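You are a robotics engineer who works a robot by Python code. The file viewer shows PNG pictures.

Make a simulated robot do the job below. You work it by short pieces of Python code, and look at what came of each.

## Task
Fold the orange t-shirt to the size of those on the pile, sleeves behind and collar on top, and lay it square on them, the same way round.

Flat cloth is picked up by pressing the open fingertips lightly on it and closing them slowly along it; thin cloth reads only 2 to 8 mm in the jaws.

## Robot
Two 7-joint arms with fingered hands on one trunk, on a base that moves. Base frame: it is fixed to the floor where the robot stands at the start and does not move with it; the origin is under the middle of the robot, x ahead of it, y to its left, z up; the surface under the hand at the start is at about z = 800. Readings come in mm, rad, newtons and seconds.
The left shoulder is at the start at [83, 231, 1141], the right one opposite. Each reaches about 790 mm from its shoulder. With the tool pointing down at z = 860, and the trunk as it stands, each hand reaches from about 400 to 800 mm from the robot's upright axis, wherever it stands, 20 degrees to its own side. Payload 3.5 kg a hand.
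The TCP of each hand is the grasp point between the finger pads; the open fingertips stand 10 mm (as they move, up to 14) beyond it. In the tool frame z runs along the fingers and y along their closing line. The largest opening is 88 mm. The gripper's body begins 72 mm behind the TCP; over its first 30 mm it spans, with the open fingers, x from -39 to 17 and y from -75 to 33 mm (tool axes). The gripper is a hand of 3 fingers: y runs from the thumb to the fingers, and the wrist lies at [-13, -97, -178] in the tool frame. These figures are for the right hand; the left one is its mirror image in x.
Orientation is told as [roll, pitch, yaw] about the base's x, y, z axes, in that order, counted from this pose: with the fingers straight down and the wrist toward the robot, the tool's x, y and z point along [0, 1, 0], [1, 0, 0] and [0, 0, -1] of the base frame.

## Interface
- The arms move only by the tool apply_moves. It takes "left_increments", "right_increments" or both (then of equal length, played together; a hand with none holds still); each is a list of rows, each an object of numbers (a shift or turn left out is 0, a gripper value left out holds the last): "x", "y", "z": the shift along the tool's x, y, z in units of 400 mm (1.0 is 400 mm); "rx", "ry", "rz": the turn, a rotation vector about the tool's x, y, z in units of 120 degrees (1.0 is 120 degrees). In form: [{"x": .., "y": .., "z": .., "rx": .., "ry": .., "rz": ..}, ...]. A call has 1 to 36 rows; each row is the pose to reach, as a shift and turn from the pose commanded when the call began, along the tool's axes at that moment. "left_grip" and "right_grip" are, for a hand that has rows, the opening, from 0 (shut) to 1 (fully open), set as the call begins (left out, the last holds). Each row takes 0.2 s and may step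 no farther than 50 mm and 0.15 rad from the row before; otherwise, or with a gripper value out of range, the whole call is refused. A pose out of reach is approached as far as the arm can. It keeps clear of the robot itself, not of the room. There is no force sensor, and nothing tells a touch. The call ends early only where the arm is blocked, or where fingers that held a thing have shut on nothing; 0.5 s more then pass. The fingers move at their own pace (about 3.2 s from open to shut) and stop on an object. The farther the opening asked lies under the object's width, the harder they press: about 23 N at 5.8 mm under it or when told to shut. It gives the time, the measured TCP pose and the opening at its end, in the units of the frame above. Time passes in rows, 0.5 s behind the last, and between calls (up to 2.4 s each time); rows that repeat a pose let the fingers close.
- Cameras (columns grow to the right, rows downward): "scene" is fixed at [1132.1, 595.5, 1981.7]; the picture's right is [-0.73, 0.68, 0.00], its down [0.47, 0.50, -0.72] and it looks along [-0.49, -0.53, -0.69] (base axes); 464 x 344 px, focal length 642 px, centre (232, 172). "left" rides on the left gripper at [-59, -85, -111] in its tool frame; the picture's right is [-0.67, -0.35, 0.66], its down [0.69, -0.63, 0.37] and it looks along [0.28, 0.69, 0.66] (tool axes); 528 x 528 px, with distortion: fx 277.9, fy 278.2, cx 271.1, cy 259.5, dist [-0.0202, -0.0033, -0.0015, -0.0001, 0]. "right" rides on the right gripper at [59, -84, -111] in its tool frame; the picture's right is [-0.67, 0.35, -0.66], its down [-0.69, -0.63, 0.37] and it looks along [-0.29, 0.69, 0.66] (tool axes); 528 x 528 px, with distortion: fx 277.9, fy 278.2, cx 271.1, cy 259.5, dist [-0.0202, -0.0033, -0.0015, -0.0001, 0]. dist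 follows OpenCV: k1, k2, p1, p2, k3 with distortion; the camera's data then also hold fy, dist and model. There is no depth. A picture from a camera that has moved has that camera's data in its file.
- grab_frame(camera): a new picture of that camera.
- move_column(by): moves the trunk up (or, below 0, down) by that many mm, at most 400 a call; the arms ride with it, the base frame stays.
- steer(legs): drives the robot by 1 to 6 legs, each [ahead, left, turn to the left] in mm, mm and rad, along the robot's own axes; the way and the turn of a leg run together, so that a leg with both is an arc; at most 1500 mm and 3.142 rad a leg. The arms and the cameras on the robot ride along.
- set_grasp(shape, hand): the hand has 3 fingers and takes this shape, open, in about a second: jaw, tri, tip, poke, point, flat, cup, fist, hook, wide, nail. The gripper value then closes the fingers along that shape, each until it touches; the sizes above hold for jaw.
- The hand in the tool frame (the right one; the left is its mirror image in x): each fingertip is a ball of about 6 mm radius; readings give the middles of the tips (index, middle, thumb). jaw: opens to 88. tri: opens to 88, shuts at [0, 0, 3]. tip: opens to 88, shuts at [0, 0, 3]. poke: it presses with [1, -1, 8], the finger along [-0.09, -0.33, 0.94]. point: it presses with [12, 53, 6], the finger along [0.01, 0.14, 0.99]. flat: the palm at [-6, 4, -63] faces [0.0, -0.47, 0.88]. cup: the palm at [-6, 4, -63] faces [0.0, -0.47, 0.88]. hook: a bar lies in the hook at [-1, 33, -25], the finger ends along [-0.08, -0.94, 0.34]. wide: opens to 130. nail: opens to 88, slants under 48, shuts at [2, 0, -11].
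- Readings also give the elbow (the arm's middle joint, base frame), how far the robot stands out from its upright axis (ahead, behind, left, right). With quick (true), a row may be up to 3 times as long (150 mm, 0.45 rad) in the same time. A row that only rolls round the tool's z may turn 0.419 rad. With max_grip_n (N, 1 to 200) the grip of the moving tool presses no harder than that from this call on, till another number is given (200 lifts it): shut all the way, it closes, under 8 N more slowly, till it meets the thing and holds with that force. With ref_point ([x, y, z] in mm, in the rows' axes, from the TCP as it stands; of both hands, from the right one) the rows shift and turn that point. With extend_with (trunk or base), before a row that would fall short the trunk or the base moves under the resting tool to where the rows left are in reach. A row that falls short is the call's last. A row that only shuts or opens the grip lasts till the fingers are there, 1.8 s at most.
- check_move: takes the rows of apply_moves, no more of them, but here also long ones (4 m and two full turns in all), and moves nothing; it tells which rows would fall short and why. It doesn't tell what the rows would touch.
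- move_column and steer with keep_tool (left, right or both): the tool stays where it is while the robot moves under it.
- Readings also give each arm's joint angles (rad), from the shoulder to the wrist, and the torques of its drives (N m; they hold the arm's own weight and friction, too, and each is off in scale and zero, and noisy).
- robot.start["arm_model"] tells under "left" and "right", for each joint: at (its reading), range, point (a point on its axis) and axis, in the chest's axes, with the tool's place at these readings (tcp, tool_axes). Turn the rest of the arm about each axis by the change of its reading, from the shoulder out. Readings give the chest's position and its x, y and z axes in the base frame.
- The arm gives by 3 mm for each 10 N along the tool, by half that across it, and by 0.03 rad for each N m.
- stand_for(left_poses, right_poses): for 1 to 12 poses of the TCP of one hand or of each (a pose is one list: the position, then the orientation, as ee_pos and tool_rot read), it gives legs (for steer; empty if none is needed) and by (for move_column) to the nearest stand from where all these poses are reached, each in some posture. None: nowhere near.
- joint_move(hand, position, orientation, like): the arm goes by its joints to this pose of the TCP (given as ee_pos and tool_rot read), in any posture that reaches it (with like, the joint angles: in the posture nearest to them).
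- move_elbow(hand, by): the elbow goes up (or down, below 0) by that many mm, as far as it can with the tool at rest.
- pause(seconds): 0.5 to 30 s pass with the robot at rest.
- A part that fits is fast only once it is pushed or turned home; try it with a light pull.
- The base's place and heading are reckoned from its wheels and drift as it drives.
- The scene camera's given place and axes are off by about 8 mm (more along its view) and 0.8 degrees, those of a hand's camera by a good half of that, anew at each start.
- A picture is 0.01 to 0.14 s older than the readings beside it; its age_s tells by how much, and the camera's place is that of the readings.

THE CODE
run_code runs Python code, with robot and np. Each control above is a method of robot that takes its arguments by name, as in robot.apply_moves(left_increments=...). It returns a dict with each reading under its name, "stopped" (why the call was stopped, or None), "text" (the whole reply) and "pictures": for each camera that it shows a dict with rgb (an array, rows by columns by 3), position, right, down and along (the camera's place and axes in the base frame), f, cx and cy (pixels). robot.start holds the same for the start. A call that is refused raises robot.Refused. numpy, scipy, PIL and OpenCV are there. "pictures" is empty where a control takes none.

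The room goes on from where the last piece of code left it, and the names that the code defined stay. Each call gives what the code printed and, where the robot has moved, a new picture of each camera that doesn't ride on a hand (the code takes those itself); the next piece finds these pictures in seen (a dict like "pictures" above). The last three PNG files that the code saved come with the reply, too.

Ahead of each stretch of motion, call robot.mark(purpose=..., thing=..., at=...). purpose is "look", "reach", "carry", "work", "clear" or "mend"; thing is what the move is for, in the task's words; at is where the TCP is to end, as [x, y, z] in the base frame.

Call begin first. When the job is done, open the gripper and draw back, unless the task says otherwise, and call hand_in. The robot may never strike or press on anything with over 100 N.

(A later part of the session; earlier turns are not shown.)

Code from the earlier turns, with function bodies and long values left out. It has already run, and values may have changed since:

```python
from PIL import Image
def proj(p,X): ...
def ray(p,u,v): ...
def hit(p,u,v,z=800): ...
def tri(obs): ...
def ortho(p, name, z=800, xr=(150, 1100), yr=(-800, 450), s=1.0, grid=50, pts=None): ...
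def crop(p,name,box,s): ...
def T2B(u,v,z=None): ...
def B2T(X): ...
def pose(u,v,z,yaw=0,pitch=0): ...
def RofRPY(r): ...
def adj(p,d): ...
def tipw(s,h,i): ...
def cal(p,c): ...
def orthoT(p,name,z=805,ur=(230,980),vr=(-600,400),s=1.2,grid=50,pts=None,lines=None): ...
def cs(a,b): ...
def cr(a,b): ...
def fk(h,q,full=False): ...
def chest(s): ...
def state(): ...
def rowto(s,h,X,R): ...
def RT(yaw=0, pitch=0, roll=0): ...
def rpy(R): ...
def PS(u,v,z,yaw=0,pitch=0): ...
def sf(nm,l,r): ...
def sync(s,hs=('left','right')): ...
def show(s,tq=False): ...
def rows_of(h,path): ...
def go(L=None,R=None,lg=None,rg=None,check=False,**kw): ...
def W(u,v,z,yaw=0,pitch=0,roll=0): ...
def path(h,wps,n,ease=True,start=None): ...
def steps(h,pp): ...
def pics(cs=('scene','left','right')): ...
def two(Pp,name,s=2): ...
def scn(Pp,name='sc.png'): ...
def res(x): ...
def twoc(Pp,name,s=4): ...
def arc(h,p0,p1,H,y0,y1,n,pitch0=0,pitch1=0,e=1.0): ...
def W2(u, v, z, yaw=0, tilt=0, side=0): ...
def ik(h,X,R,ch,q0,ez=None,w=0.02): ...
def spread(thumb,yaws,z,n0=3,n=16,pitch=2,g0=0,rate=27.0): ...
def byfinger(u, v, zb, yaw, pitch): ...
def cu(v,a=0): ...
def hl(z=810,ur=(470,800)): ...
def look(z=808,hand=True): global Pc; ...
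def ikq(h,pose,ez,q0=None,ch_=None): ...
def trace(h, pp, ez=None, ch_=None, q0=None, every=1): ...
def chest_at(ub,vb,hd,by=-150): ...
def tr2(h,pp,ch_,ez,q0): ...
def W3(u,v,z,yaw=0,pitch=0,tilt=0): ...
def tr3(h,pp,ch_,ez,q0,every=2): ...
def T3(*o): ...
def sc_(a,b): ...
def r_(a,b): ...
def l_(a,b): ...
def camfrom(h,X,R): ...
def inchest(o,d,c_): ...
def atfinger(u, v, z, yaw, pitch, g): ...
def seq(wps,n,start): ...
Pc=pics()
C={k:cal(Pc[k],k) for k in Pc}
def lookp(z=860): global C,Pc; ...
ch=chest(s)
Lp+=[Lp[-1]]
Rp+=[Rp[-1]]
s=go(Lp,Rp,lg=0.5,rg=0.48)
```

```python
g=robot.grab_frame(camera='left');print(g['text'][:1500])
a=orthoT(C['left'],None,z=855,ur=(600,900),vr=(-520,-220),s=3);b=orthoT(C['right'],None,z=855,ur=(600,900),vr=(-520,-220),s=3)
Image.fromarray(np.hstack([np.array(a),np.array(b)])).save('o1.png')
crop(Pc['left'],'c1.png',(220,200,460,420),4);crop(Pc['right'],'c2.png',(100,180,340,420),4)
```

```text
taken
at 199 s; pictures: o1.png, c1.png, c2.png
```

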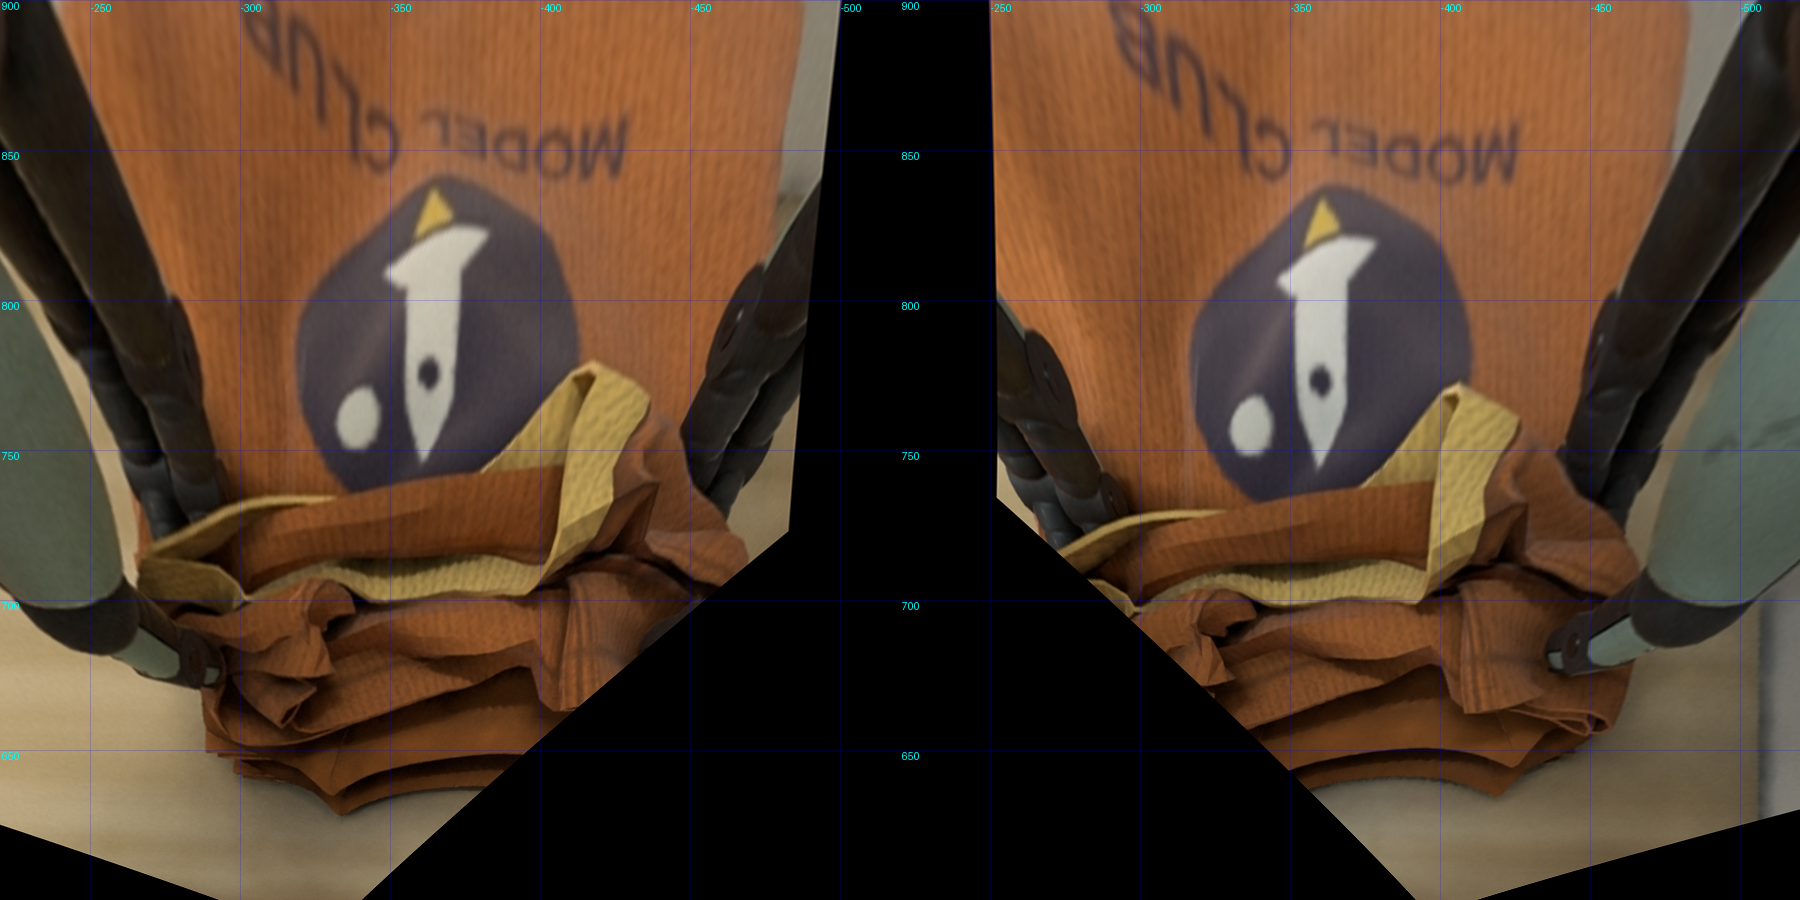

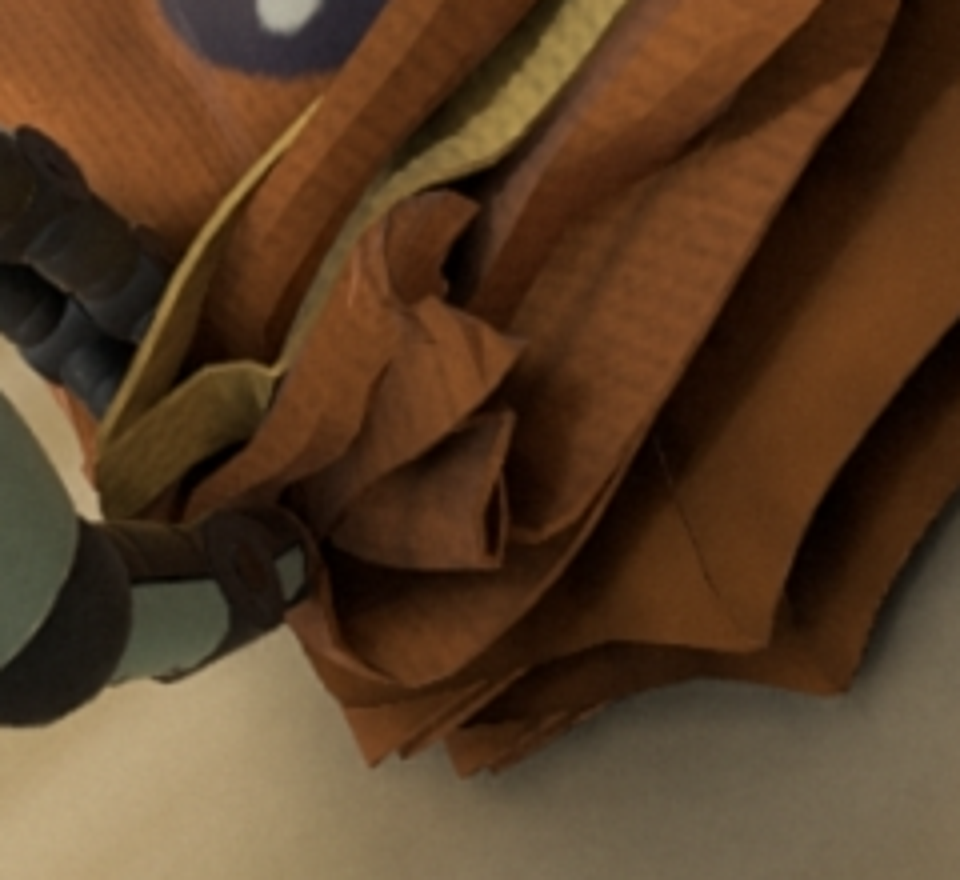

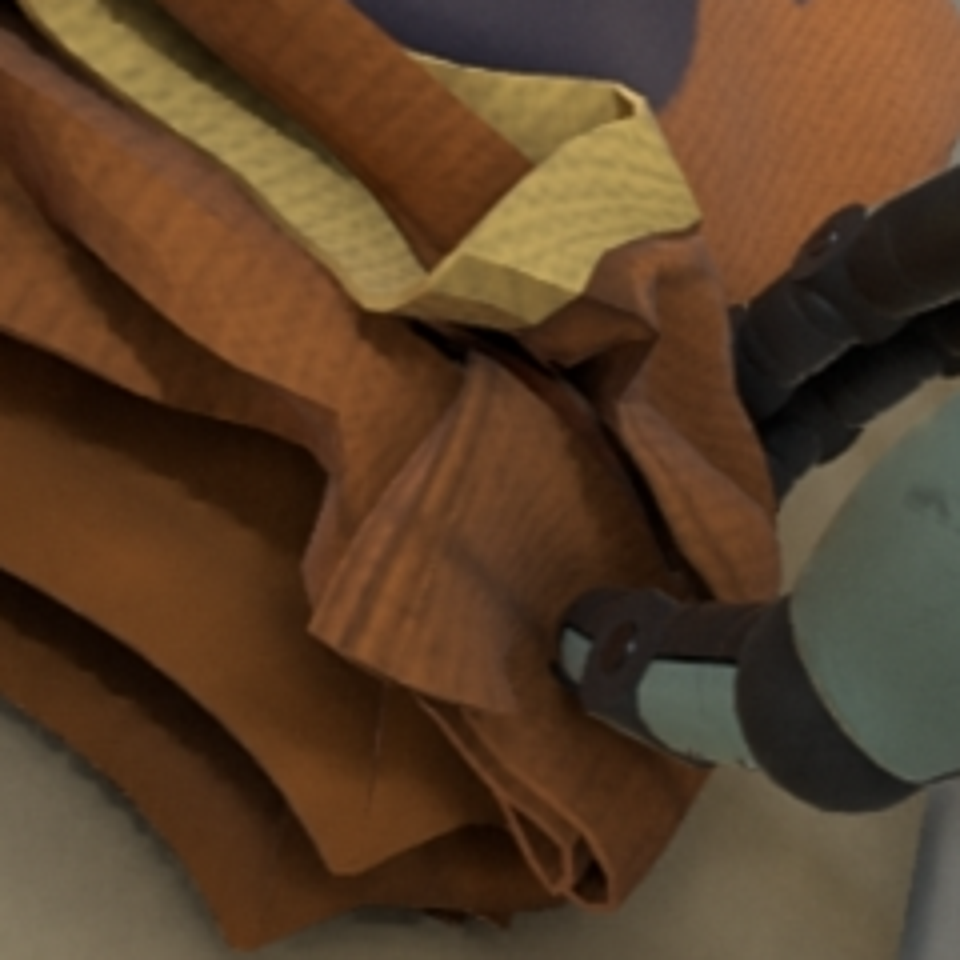

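```python
print([k for k in g.keys()])
for k in g:
    if 'gap' in k or 'tips' in k: print(k,g[k])
# triangulate some collar points from both hand cameras
def pk(z,u,v,cam): 
    uv=proj(C[cam],T2B(u,v,z));return (C[cam],float(uv[0]),float(uv[1]))
for name,(a,b) in {'collar right apex':((779,-417),(772,-406)),'collar right corner':((767,-436),(761,-426)),'collar right low':((703,-396),(700,-394)),'collar left join':((700,-301),(697,-299)),'flame':((837,-365),(834,-361)),'M':((860,-429),(859,-425)),'dot':((776,-363),(773,-360)),'hem flap tip':((664,-405),(663,-408)),'hem mid':((678,-396),(678,-398)),'hem curl':((707,-327),(703,-325)),'pile tip':((645,-404),(645,-404))}.items():
    print(name,T3(pk(855,*a,'left'),pk(855,*b,'right')))
print(B2T(np.array(C['left']['position'])),B2T(np.array(C['right']['position'])))
```

```text
['stopped', 'text', 'taken', 'pictures']
collar right apex (array([ 728., -398.,  886.]), [0.1, 0.1])
collar right corner (array([ 724., -414.,  884.]), [0.1, 0.1])
collar right low (array([ 694., -392.,  864.]), [0.7, 0.7])
collar left join (array([ 689., -306.,  866.]), [0.5, 0.5])
flame (array([ 806., -363.,  869.]), [0.1, 0.1])
M (array([ 828., -419.,  869.]), [0.3, 0.3])
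dot (array([ 757., -362.,  867.]), [0.3, 0.3])
hem flap tip (array([ 668., -410.,  846.]), [1.2, 1.2])
hem mid (array([ 683., -399.,  848.]), [0.4, 0.4])
hem curl (array([ 694., -330.,  867.]), [0.8, 0.8])
pile tip (array([ 645., -404.,  855.]), [0.0, 0.0])
[ 600.23551072 -349.58578984  966.24048069] [ 612.99040008 -376.97454674  968.98465421]
at 199 s; pictures: none, as the robot has not moved
```

```python
Pold=Pc;Pc=pics()
Image.fromarray(np.vstack([np.hstack([Pold['left']['rgb'],Pold['right']['rgb']]),np.hstack([Pc['left']['rgb'],Pc['right']['rgb']])])).resize((1584,1584)).save('h2.png')
print(np.abs(Pold['left']['rgb'].astype(int)-Pc['left']['rgb']).mean())
o=robot.check_move(left_increments=[{'x':0}]);print(o['text'][:1500])
```

```text
4.232829000229568
every row is in reach
left fingertips at the last pose, as now bent (base frame): [[541.0, -549.0, 858.0], [548.0, -537.0, 858.0], [514.0, -531.0, 857.0]]
at 199 s; pictures: scene, h2.png
```

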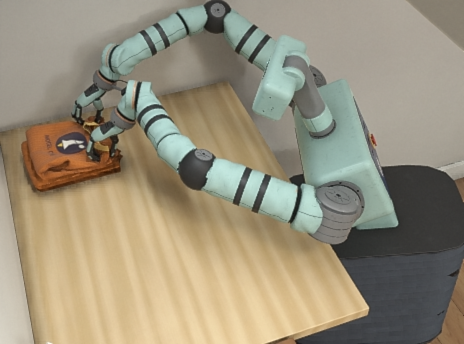

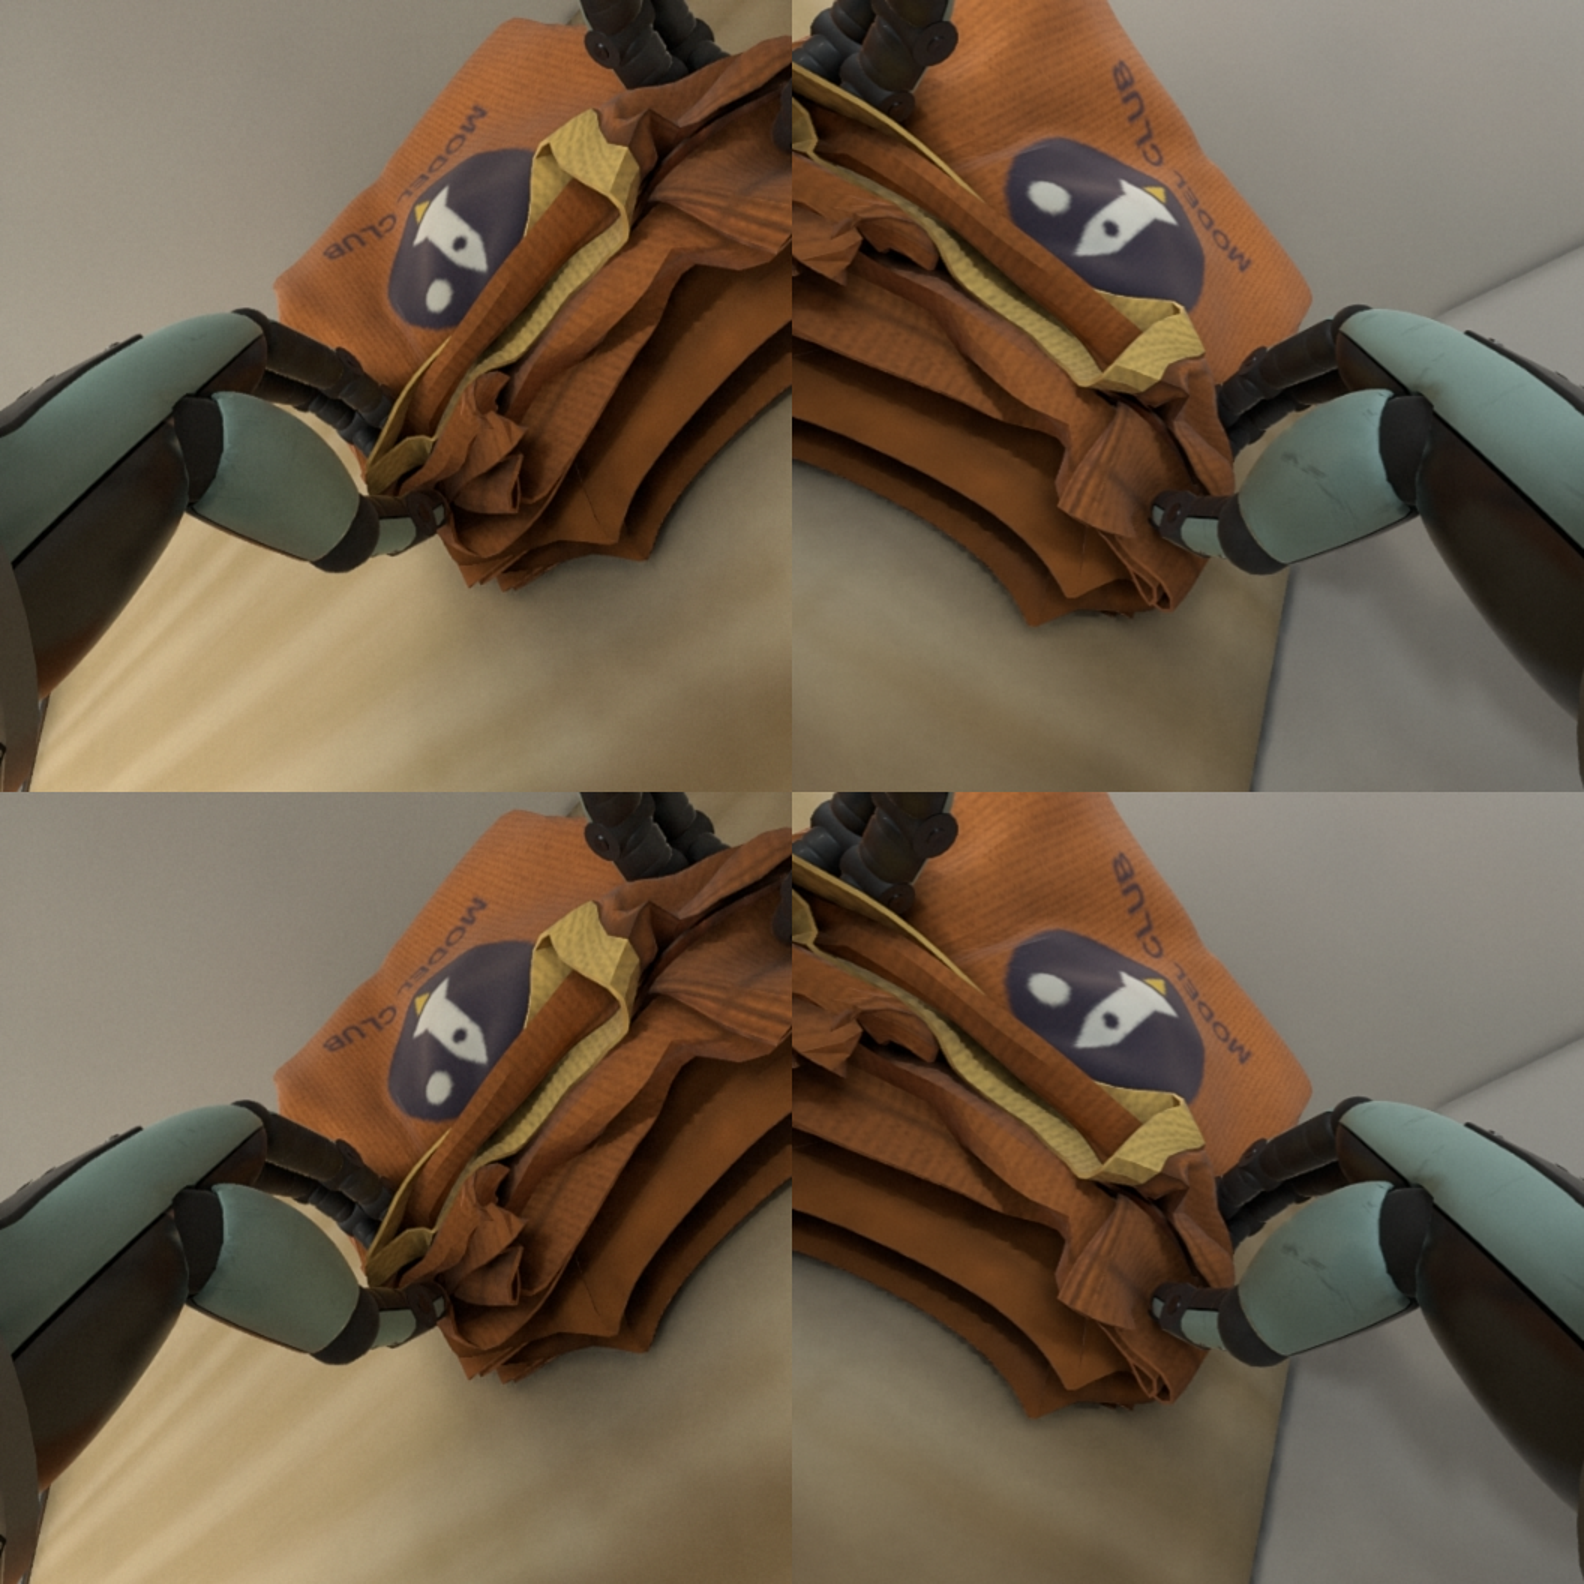

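```python
ch=chest(s)
Lp=path('left',[W(692,-291,866,-2,3)],3,ease=False)
Lp+=path('left',[W(689,-288,900,-4,3),W(665,-240,945,-18,4),W(635,-175,965,-32,5)],9,start=Lp[-1])
Rp=path('right',[W(698,-437,866,-2,2)],3,ease=False)
Rp+=path('right',[W(698,-436,898,-2,0),W(706,-425,922,0,-2)],9,start=Rp[-1])
print(steps('left',Lp),steps('right',Rp))
trace('left',Lp,ch_=ch);trace('right',Rp,ch_=ch)
o=go(Lp,Rp,check=True)
robot.mark(purpose='clear',thing='folded orange t-shirt',at=list(map(float,Lp[-1][0])))
s=go(Lp,Rp)
show(s)
lookp(860)
```

```text
(np.float64(26.1), 0.084) (np.float64(7.8), 0.014)
left max err 0 least margin 0.68 joint 2 row 0 elbow v 5.0 156.0 z 1018.0 end q [ 2.11  0.78 -0.93  1.71  1.84 -2.03  1.76]
right max err 0 least margin 0.37 joint 3 row 0 elbow v -465.0 -450.0 z 1093.0 end q [ 2.48  1.06 -1.98  1.12  2.37 -1.11  0.46]
check: every row is in reach
t 202.0 stopped None
left T [ 634.3 -175.7  964.7] rpy [  0.   -5.  -32.1] err [-0.7 -0.7 -0.3] gap 43.1 elbow [ 562.  174. 1065.] q [2.293, 0.874, -1.183, 1.723, 1.869, -1.791, 1.7]
right T [ 705.2 -426.2  922.1] rpy [0.2 1.9 0.1] err [-0.8 -1.2  0.1] gap 42.2 elbow [ 321. -447. 1101.] q [2.522, 1.056, -2.046, 1.133, 2.41, -1.079, 0.433]
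base [58.8  9. ] -17.9 chest [157. -21. 942.] 25.3 out [810.0, 260.0, 370.0, 430.0] [-47.0, 408.0]
at 202 s; pictures: scene, h2.png, c1.png, o1.png
```

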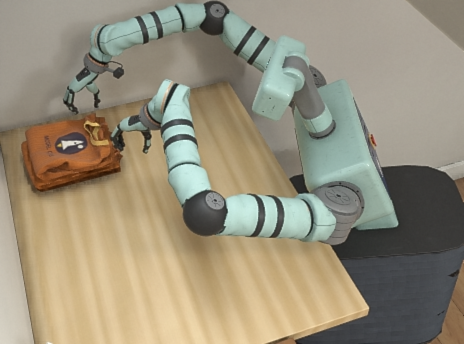

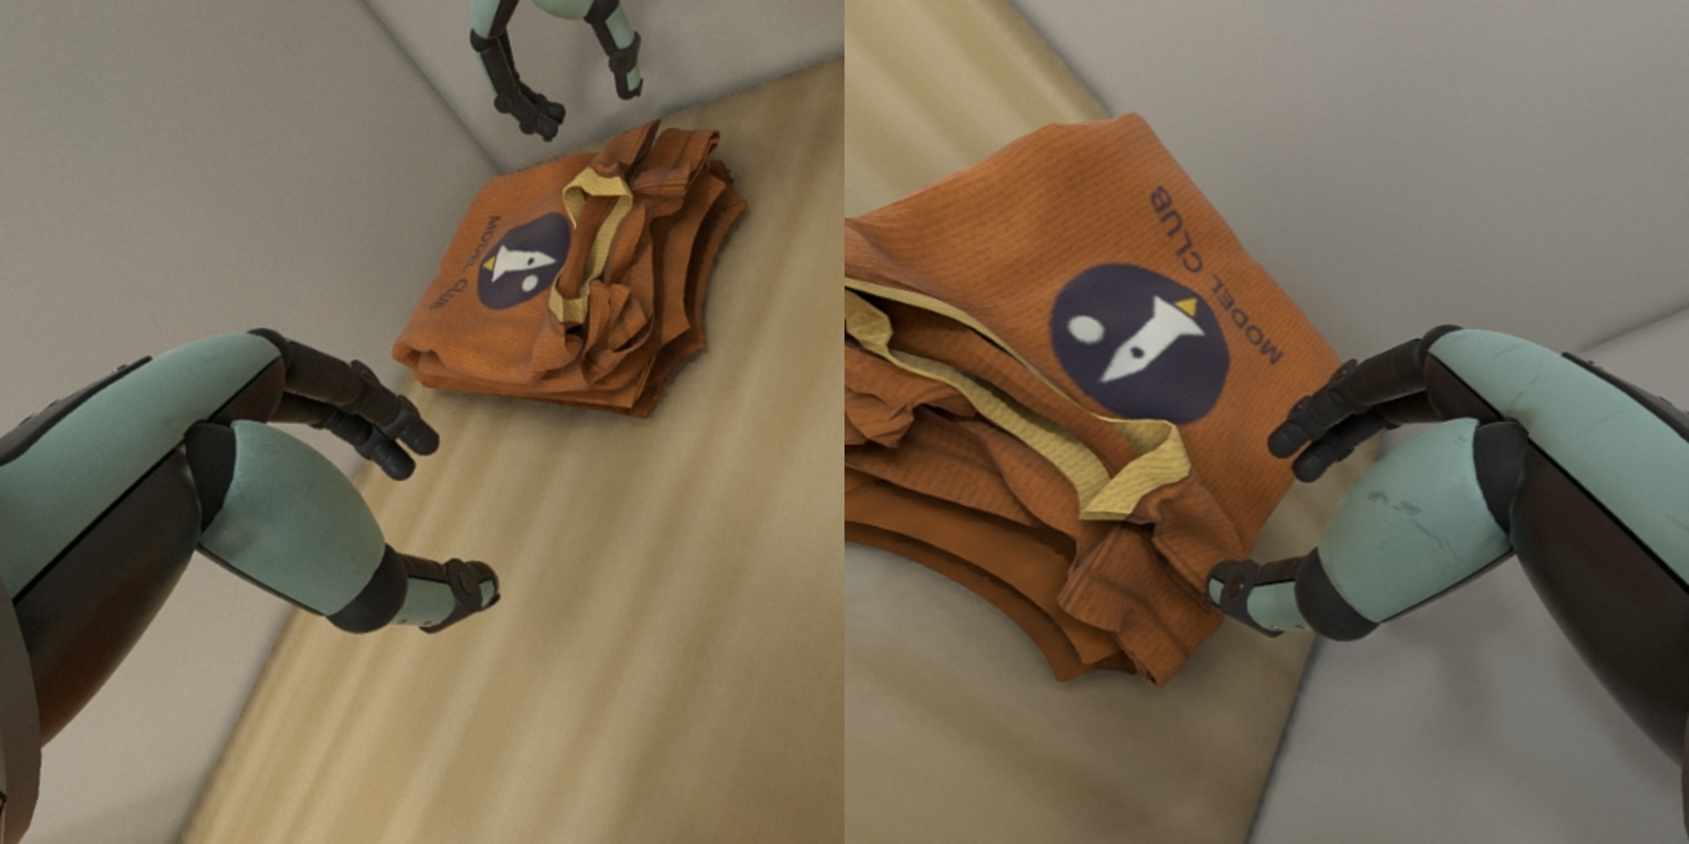

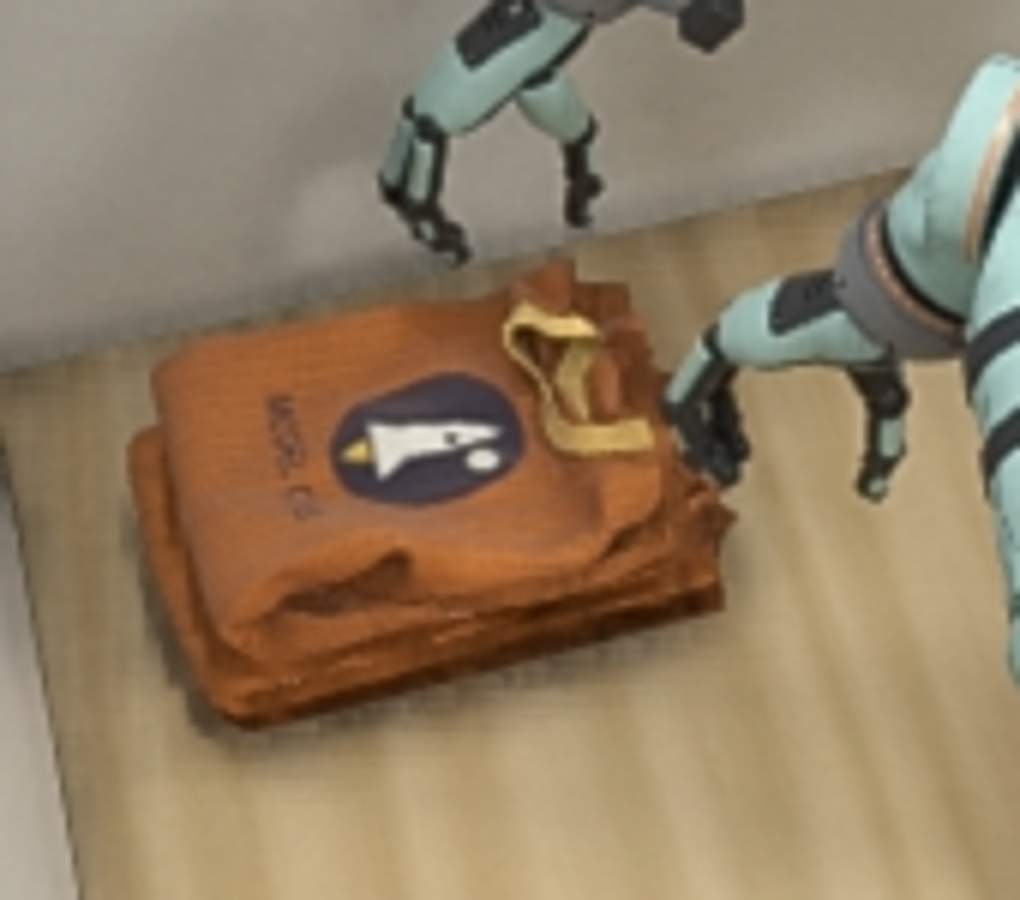

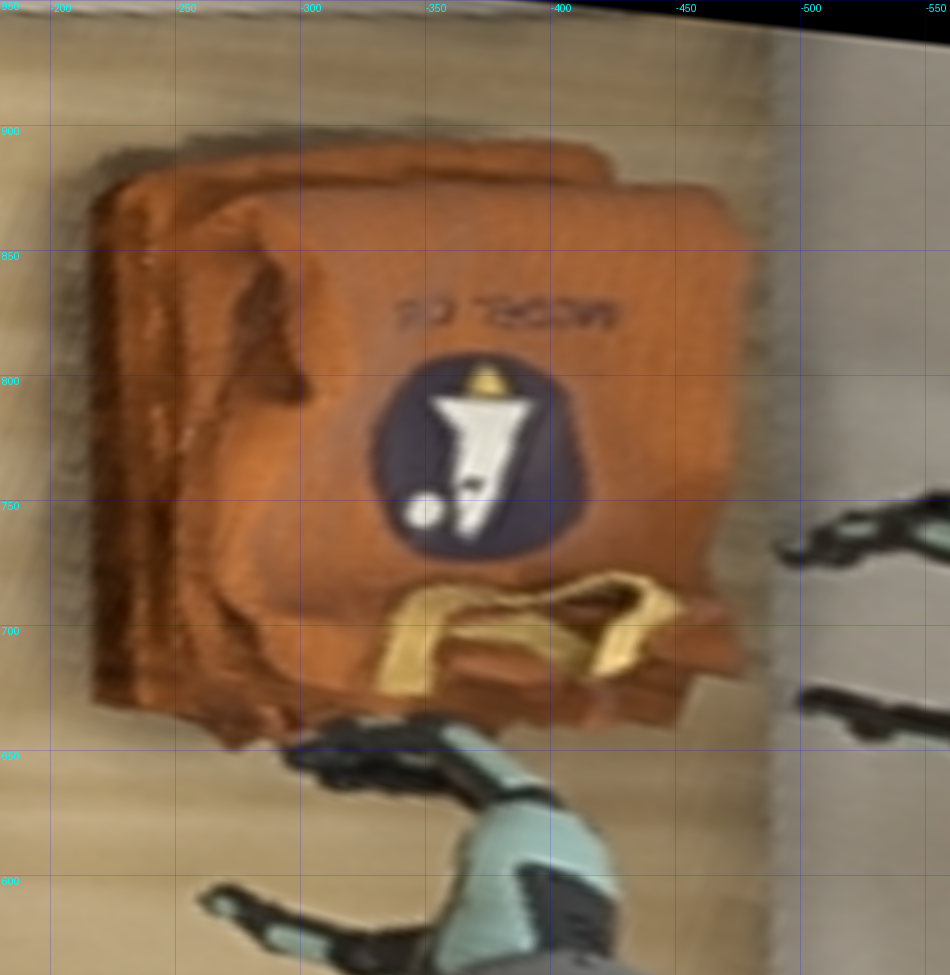

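```python
Prel=Pc
crop(Pc['left'],'c1.png',(230,60,480,280),5);crop(Pc['right'],'c2.png',(0,60,340,440),3)
ims=[orthoT(C[k],None,z=868,ur=(610,930),vr=(-510,-220),s=2.2) for k in ('left','right','scene')]
Image.fromarray(np.hstack([np.array(a) for a in ims])).save('o1.png')
```

```text
at 202 s; pictures: c1.png, c2.png, o1.png
```

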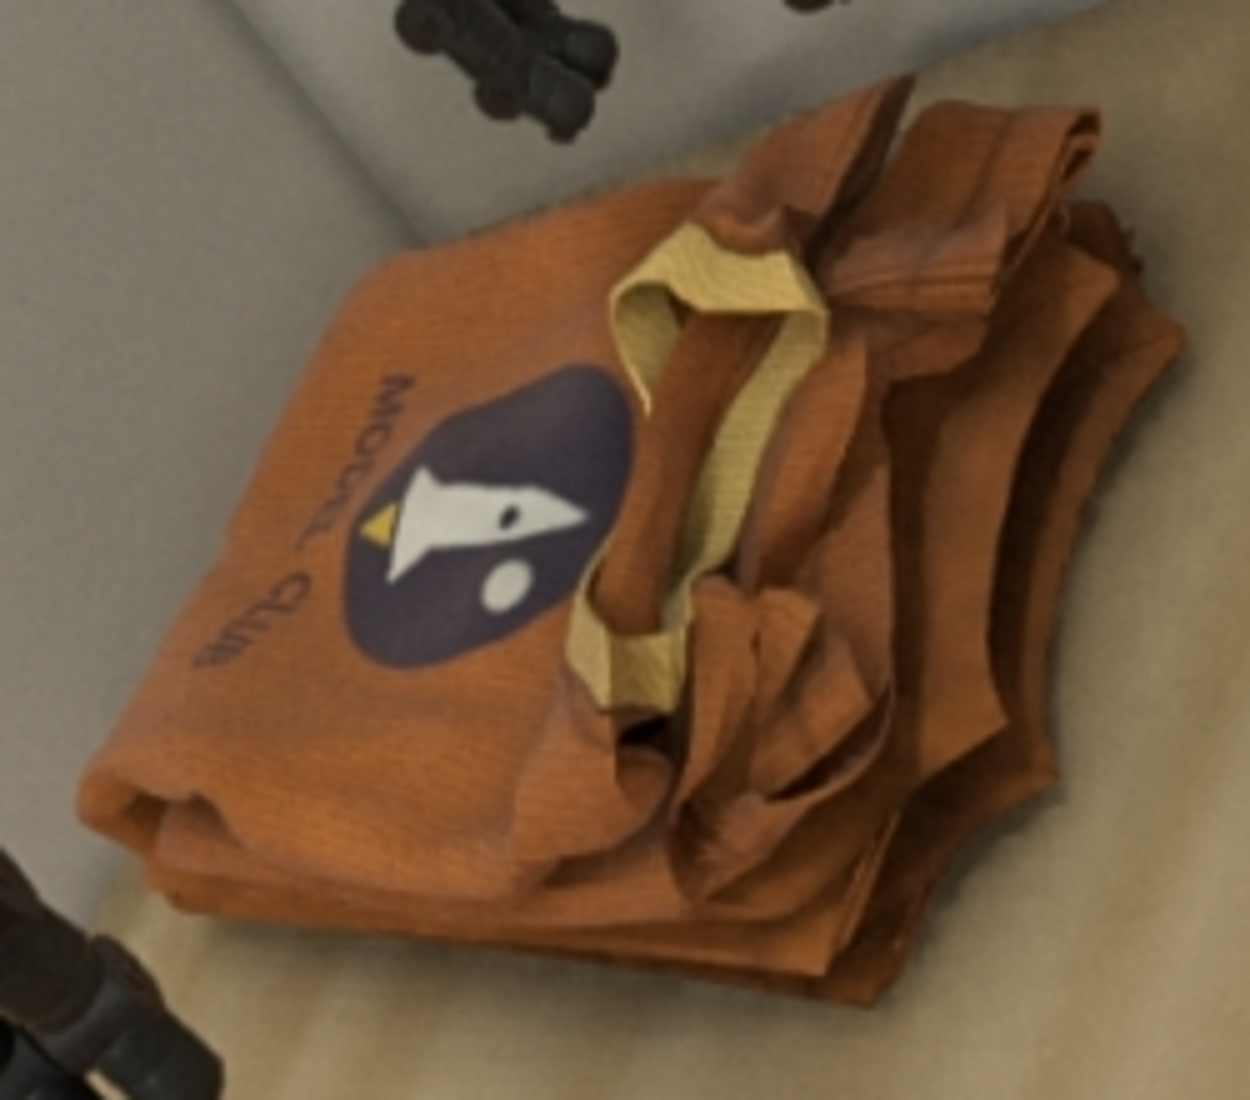

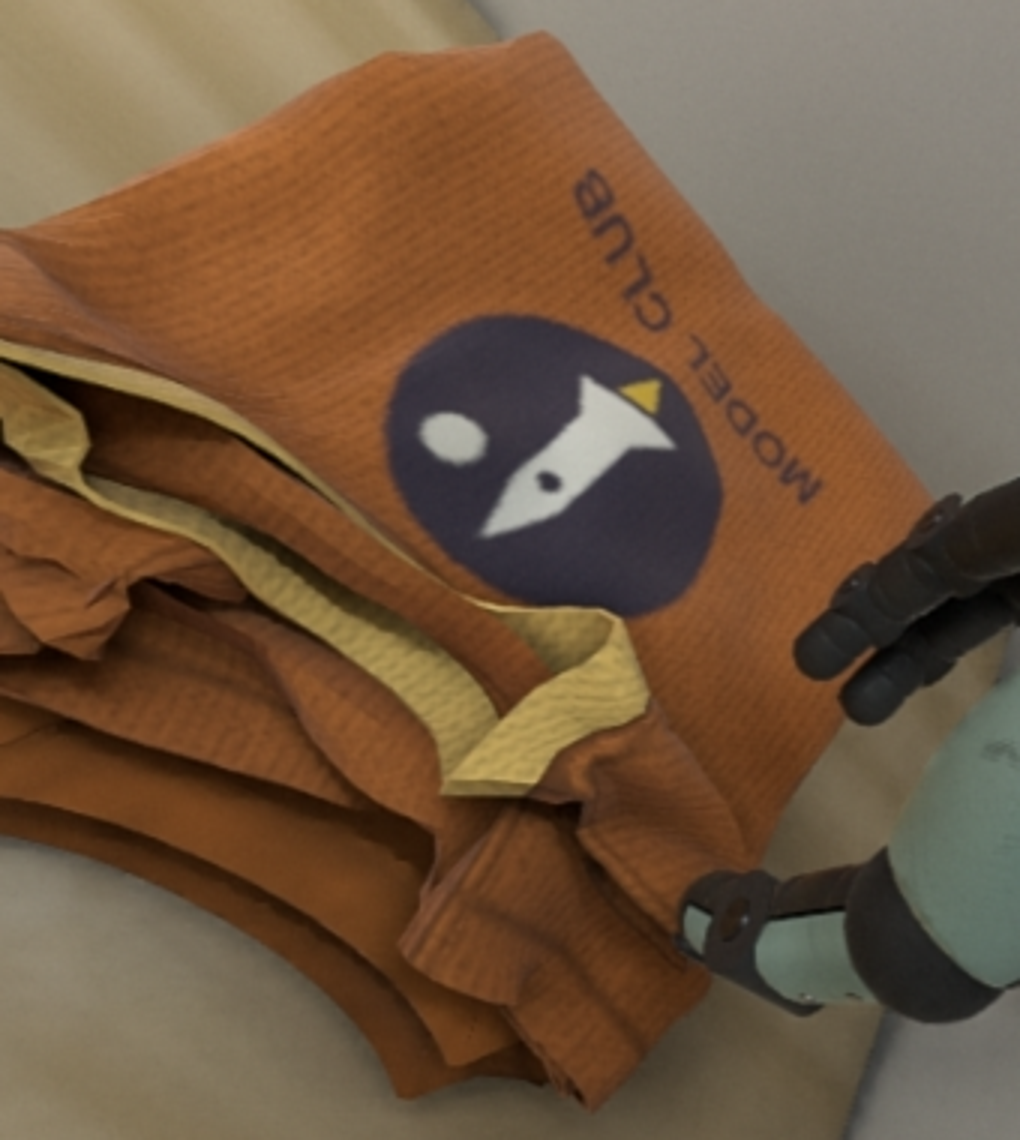

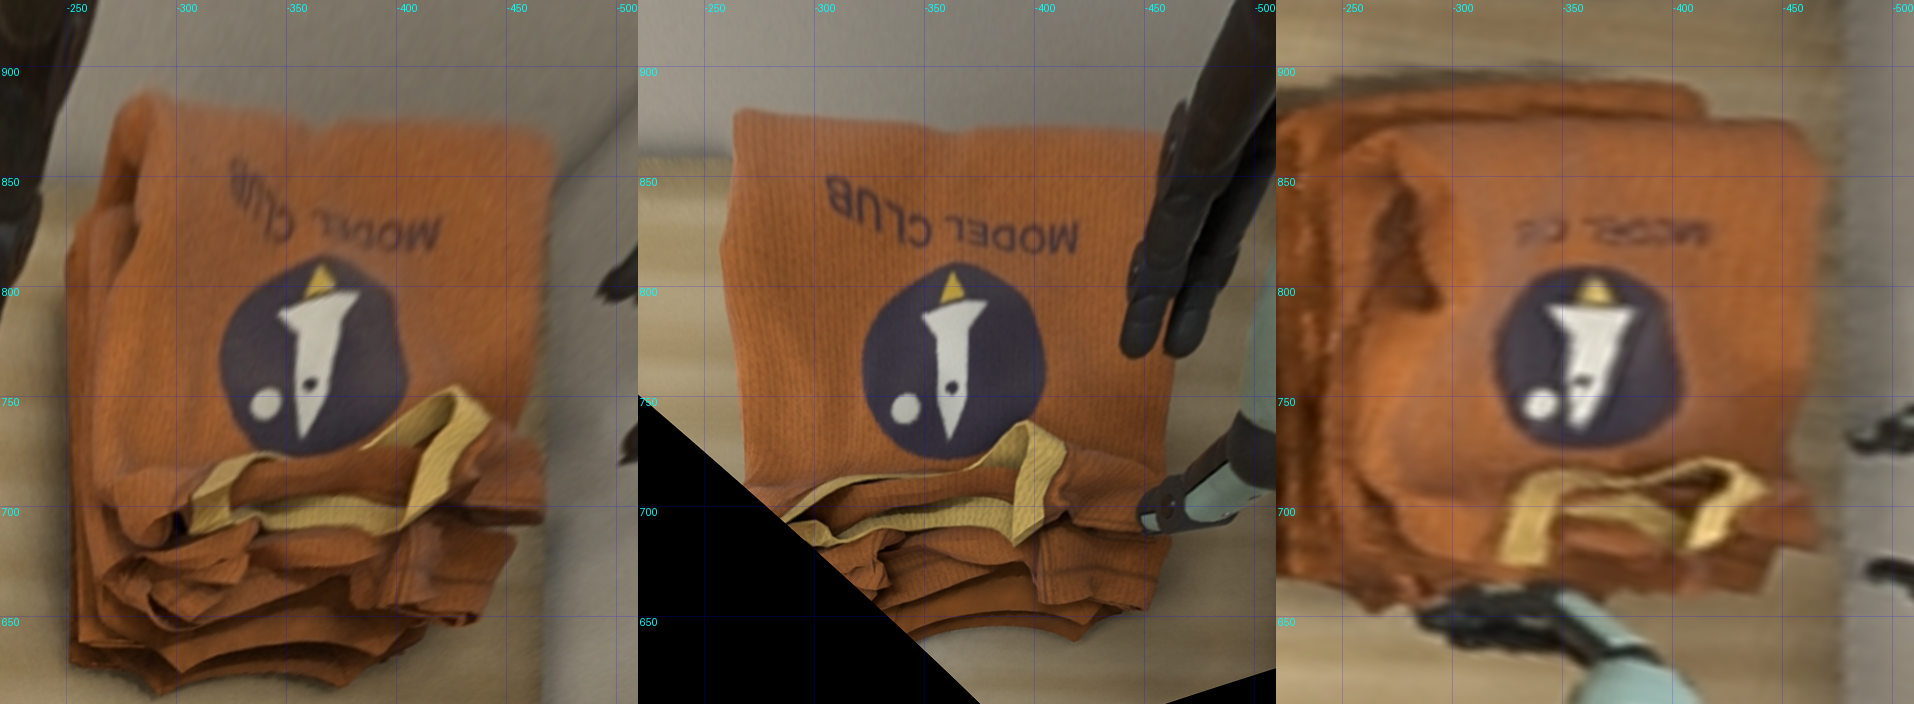

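```python
ch=chest(s)
def spread(u,v,z,yaw,g0,g1,lift0=4.5,lift1=4,n=None):
    n=n or int(np.ceil((g1-g0)/5.4))
    out=[]
    for k in range(n+1):
        g=g0+(g1-g0)*k/n; lift=lift0+(lift1-lift0)*k/n
        pit=-np.degrees(np.arcsin(np.clip((lift-1.5)/(g+12),-0.3,0.16)))
        out.append(atfinger(u,v,z,yaw,pit,g))
    return out
sp=spread(750,-402,861.5,8,10,88)
top=(sp[0][0]+np.array([0,0,36.]),sp[0][1])
A=path('right',[top,sp[0]],9)+[sp[0]]
print(steps('right',A));q=trace('right',A+sp[1:],ez=1090,ch_=ch)
go(R=A+sp[1:],check=True)
robot.mark(purpose='reach',thing='right shoulder of the folded t-shirt',at=list(map(float,sp[0][0])))
s=go(R=A,rg=10/88)
show(s,True)
lookp(860)
```

```text
(np.float64(11.5), 0.041)
right max err 9.7 least margin 0.03 joint 5 row 3 elbow v -452.0 -394.0 z 1084.0 end q [ 2.49  1.05 -2.16  1.25  2.44 -0.84  0.22]
check: every row is in reach
t 204.5 stopped None
left T [ 634.6 -175.8  964.7] rpy [  0.   -5.  -32.1] err [-0.4 -0.8 -0.3] gap 43.1 elbow [ 564.  174. 1064.] q [2.285, 0.871, -1.176, 1.721, 1.866, -1.798, 1.702]
   tq [10.04, 2.94, 7.26, -1.78, -0.38, -0.09, -0.03] tips [[-4.8, 27.8, 3.0], [8.4, 28.8, 2.9], [0.4, -29.0, 2.9]]
right T [ 740.5 -404.5  863. ] rpy [0.  7.8 8.1] err [-0.1 -1.2  0.2] gap 10.8 elbow [ 378. -420. 1041.] q [2.262, 0.859, -1.78, 0.819, 2.421, -1.257, 0.269]
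   tq [15.19, 2.99, 3.31, -2.02, 0.06, 0.22, -0.01] tips [[4.6, 10.0, 3.3], [-9.0, 11.0, 3.7], [0.8, -12.2, 2.3]]
base [58.8  9. ] -17.9 chest [157. -20. 942.] 25.3 out [830.0, 260.0, 370.0, 380.0] [-47.0, 408.0]
at 204 s; pictures: scene, h2.png, c1.png, o1.png
```

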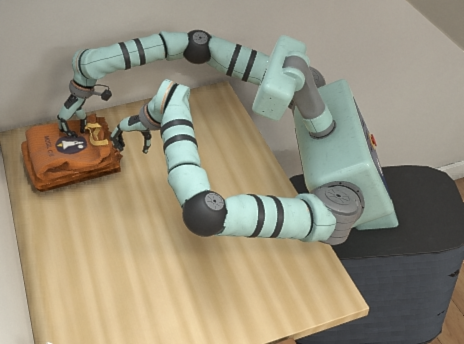

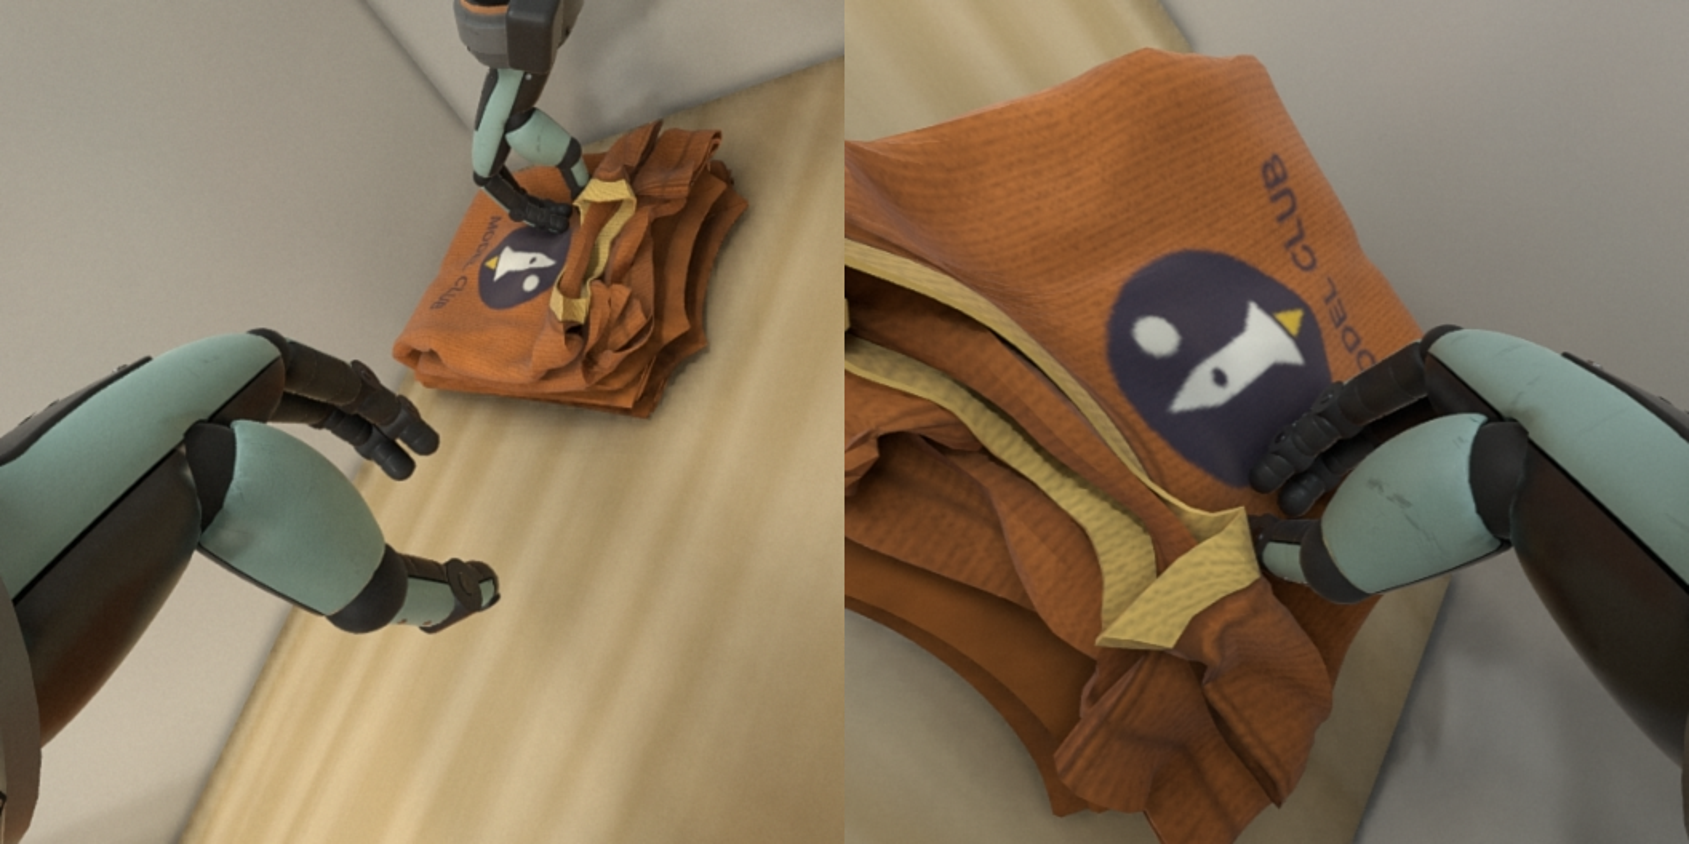

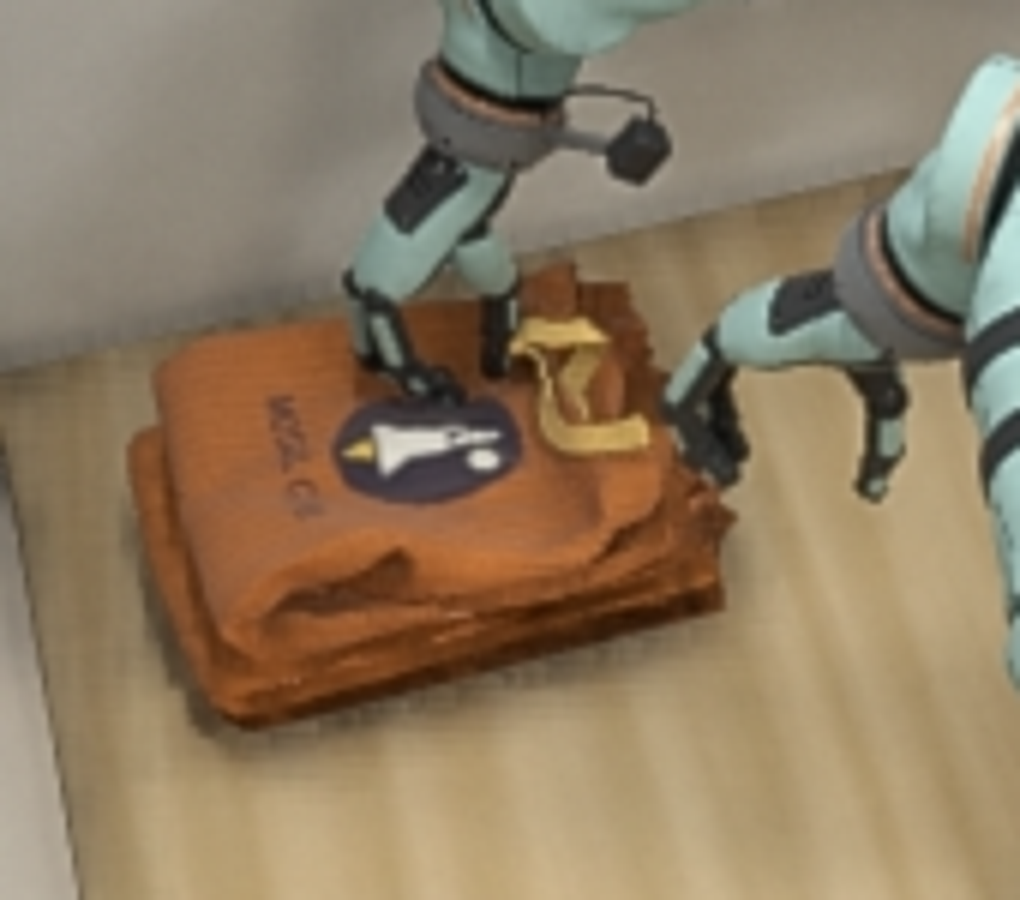

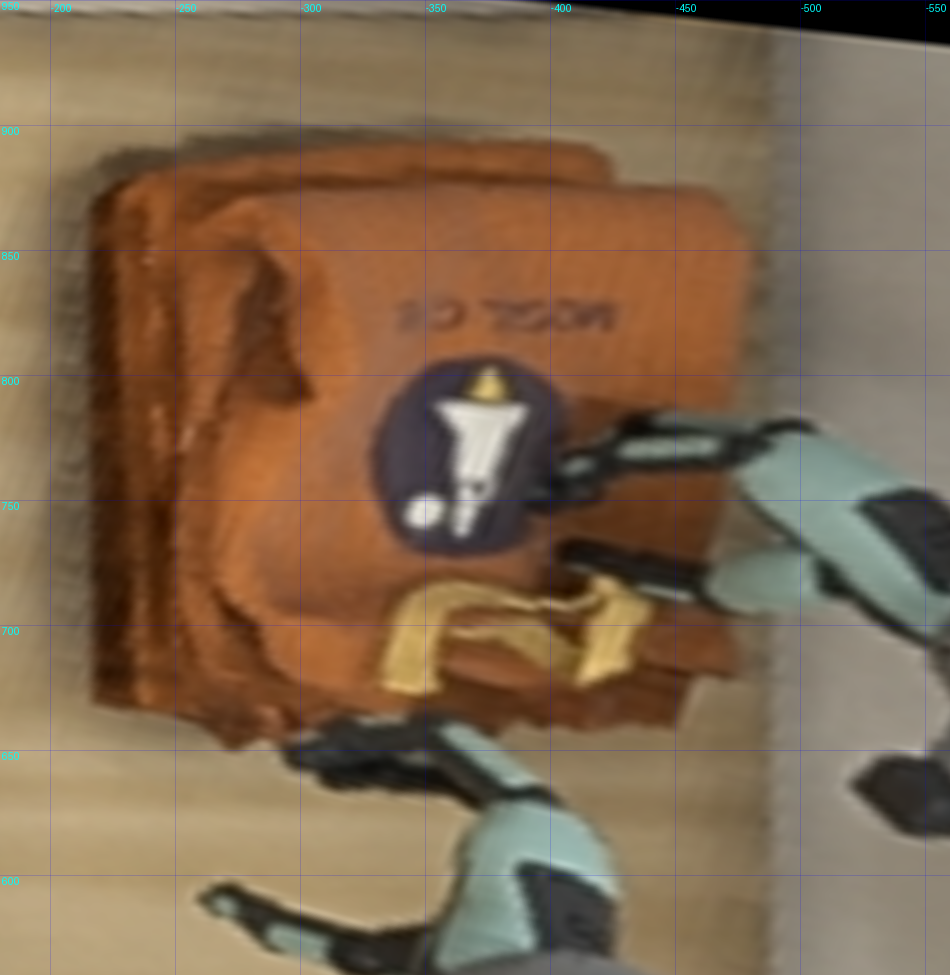

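```python
ch=chest(s)
sp=spread(750,-402,859,8,10,82,lift0=4.5,lift1=5.5)
for ez in (1041,1075): trace('right',sp,ez=ez,ch_=ch)
go(R=sp,check=True)
robot.mark(purpose='work',thing='right shoulder of the folded t-shirt',at=list(map(float,sp[-1][0])))
s=go(R=sp,rg=82/88)
show(s,True)
lookp(860)
```

```text
right max err 0 least margin 0.4 joint 5 row 0 elbow v -475.0 -417.0 z 1041.0 end q [ 2.22  1.1  -1.67  1.22  2.16 -1.1   0.42]
right max err 3.4 least margin 0.03 joint 5 row 0 elbow v -457.0 -396.0 z 1073.0 end q [ 2.4   1.06 -2.02  1.22  2.37 -0.93  0.29]
check: every row is in reach
t 208.0 stopped None
left T [ 634.6 -175.9  964.7] rpy [  0.   -5.  -32.1] err [-0.4 -0.9 -0.3] gap 43.1 elbow [ 564.  174. 1064.] q [2.285, 0.871, -1.176, 1.719, 1.866, -1.798, 1.702]
   tq [9.92, 3.24, 7.42, -1.67, -0.48, -0.06, -0.02] tips [[-4.8, 27.8, 3.0], [8.4, 28.8, 2.9], [0.4, -29.0, 2.9]]
right T [ 704.1 -408.8  861.7] rpy [0.  2.1 8.1] err [-0.5 -0.5  0.7] gap 80.3 elbow [ 326. -469. 1059.] q [2.309, 1.103, -1.817, 1.239, 2.229, -1.026, 0.379]
   tq [12.62, 2.34, 3.25, -1.25, 0.12, -0.35, 0.02] tips [[3.8, 40.9, 4.6], [-9.2, 46.4, 3.0], [0.4, -43.6, 3.1]]
base [58.8  9. ] -17.9 chest [157. -20. 942.] 25.3 out [810.0, 260.0, 370.0, 450.0] [-47.0, 408.0]
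at 209 s; pictures: scene, h2.png, c1.png, o1.png
```

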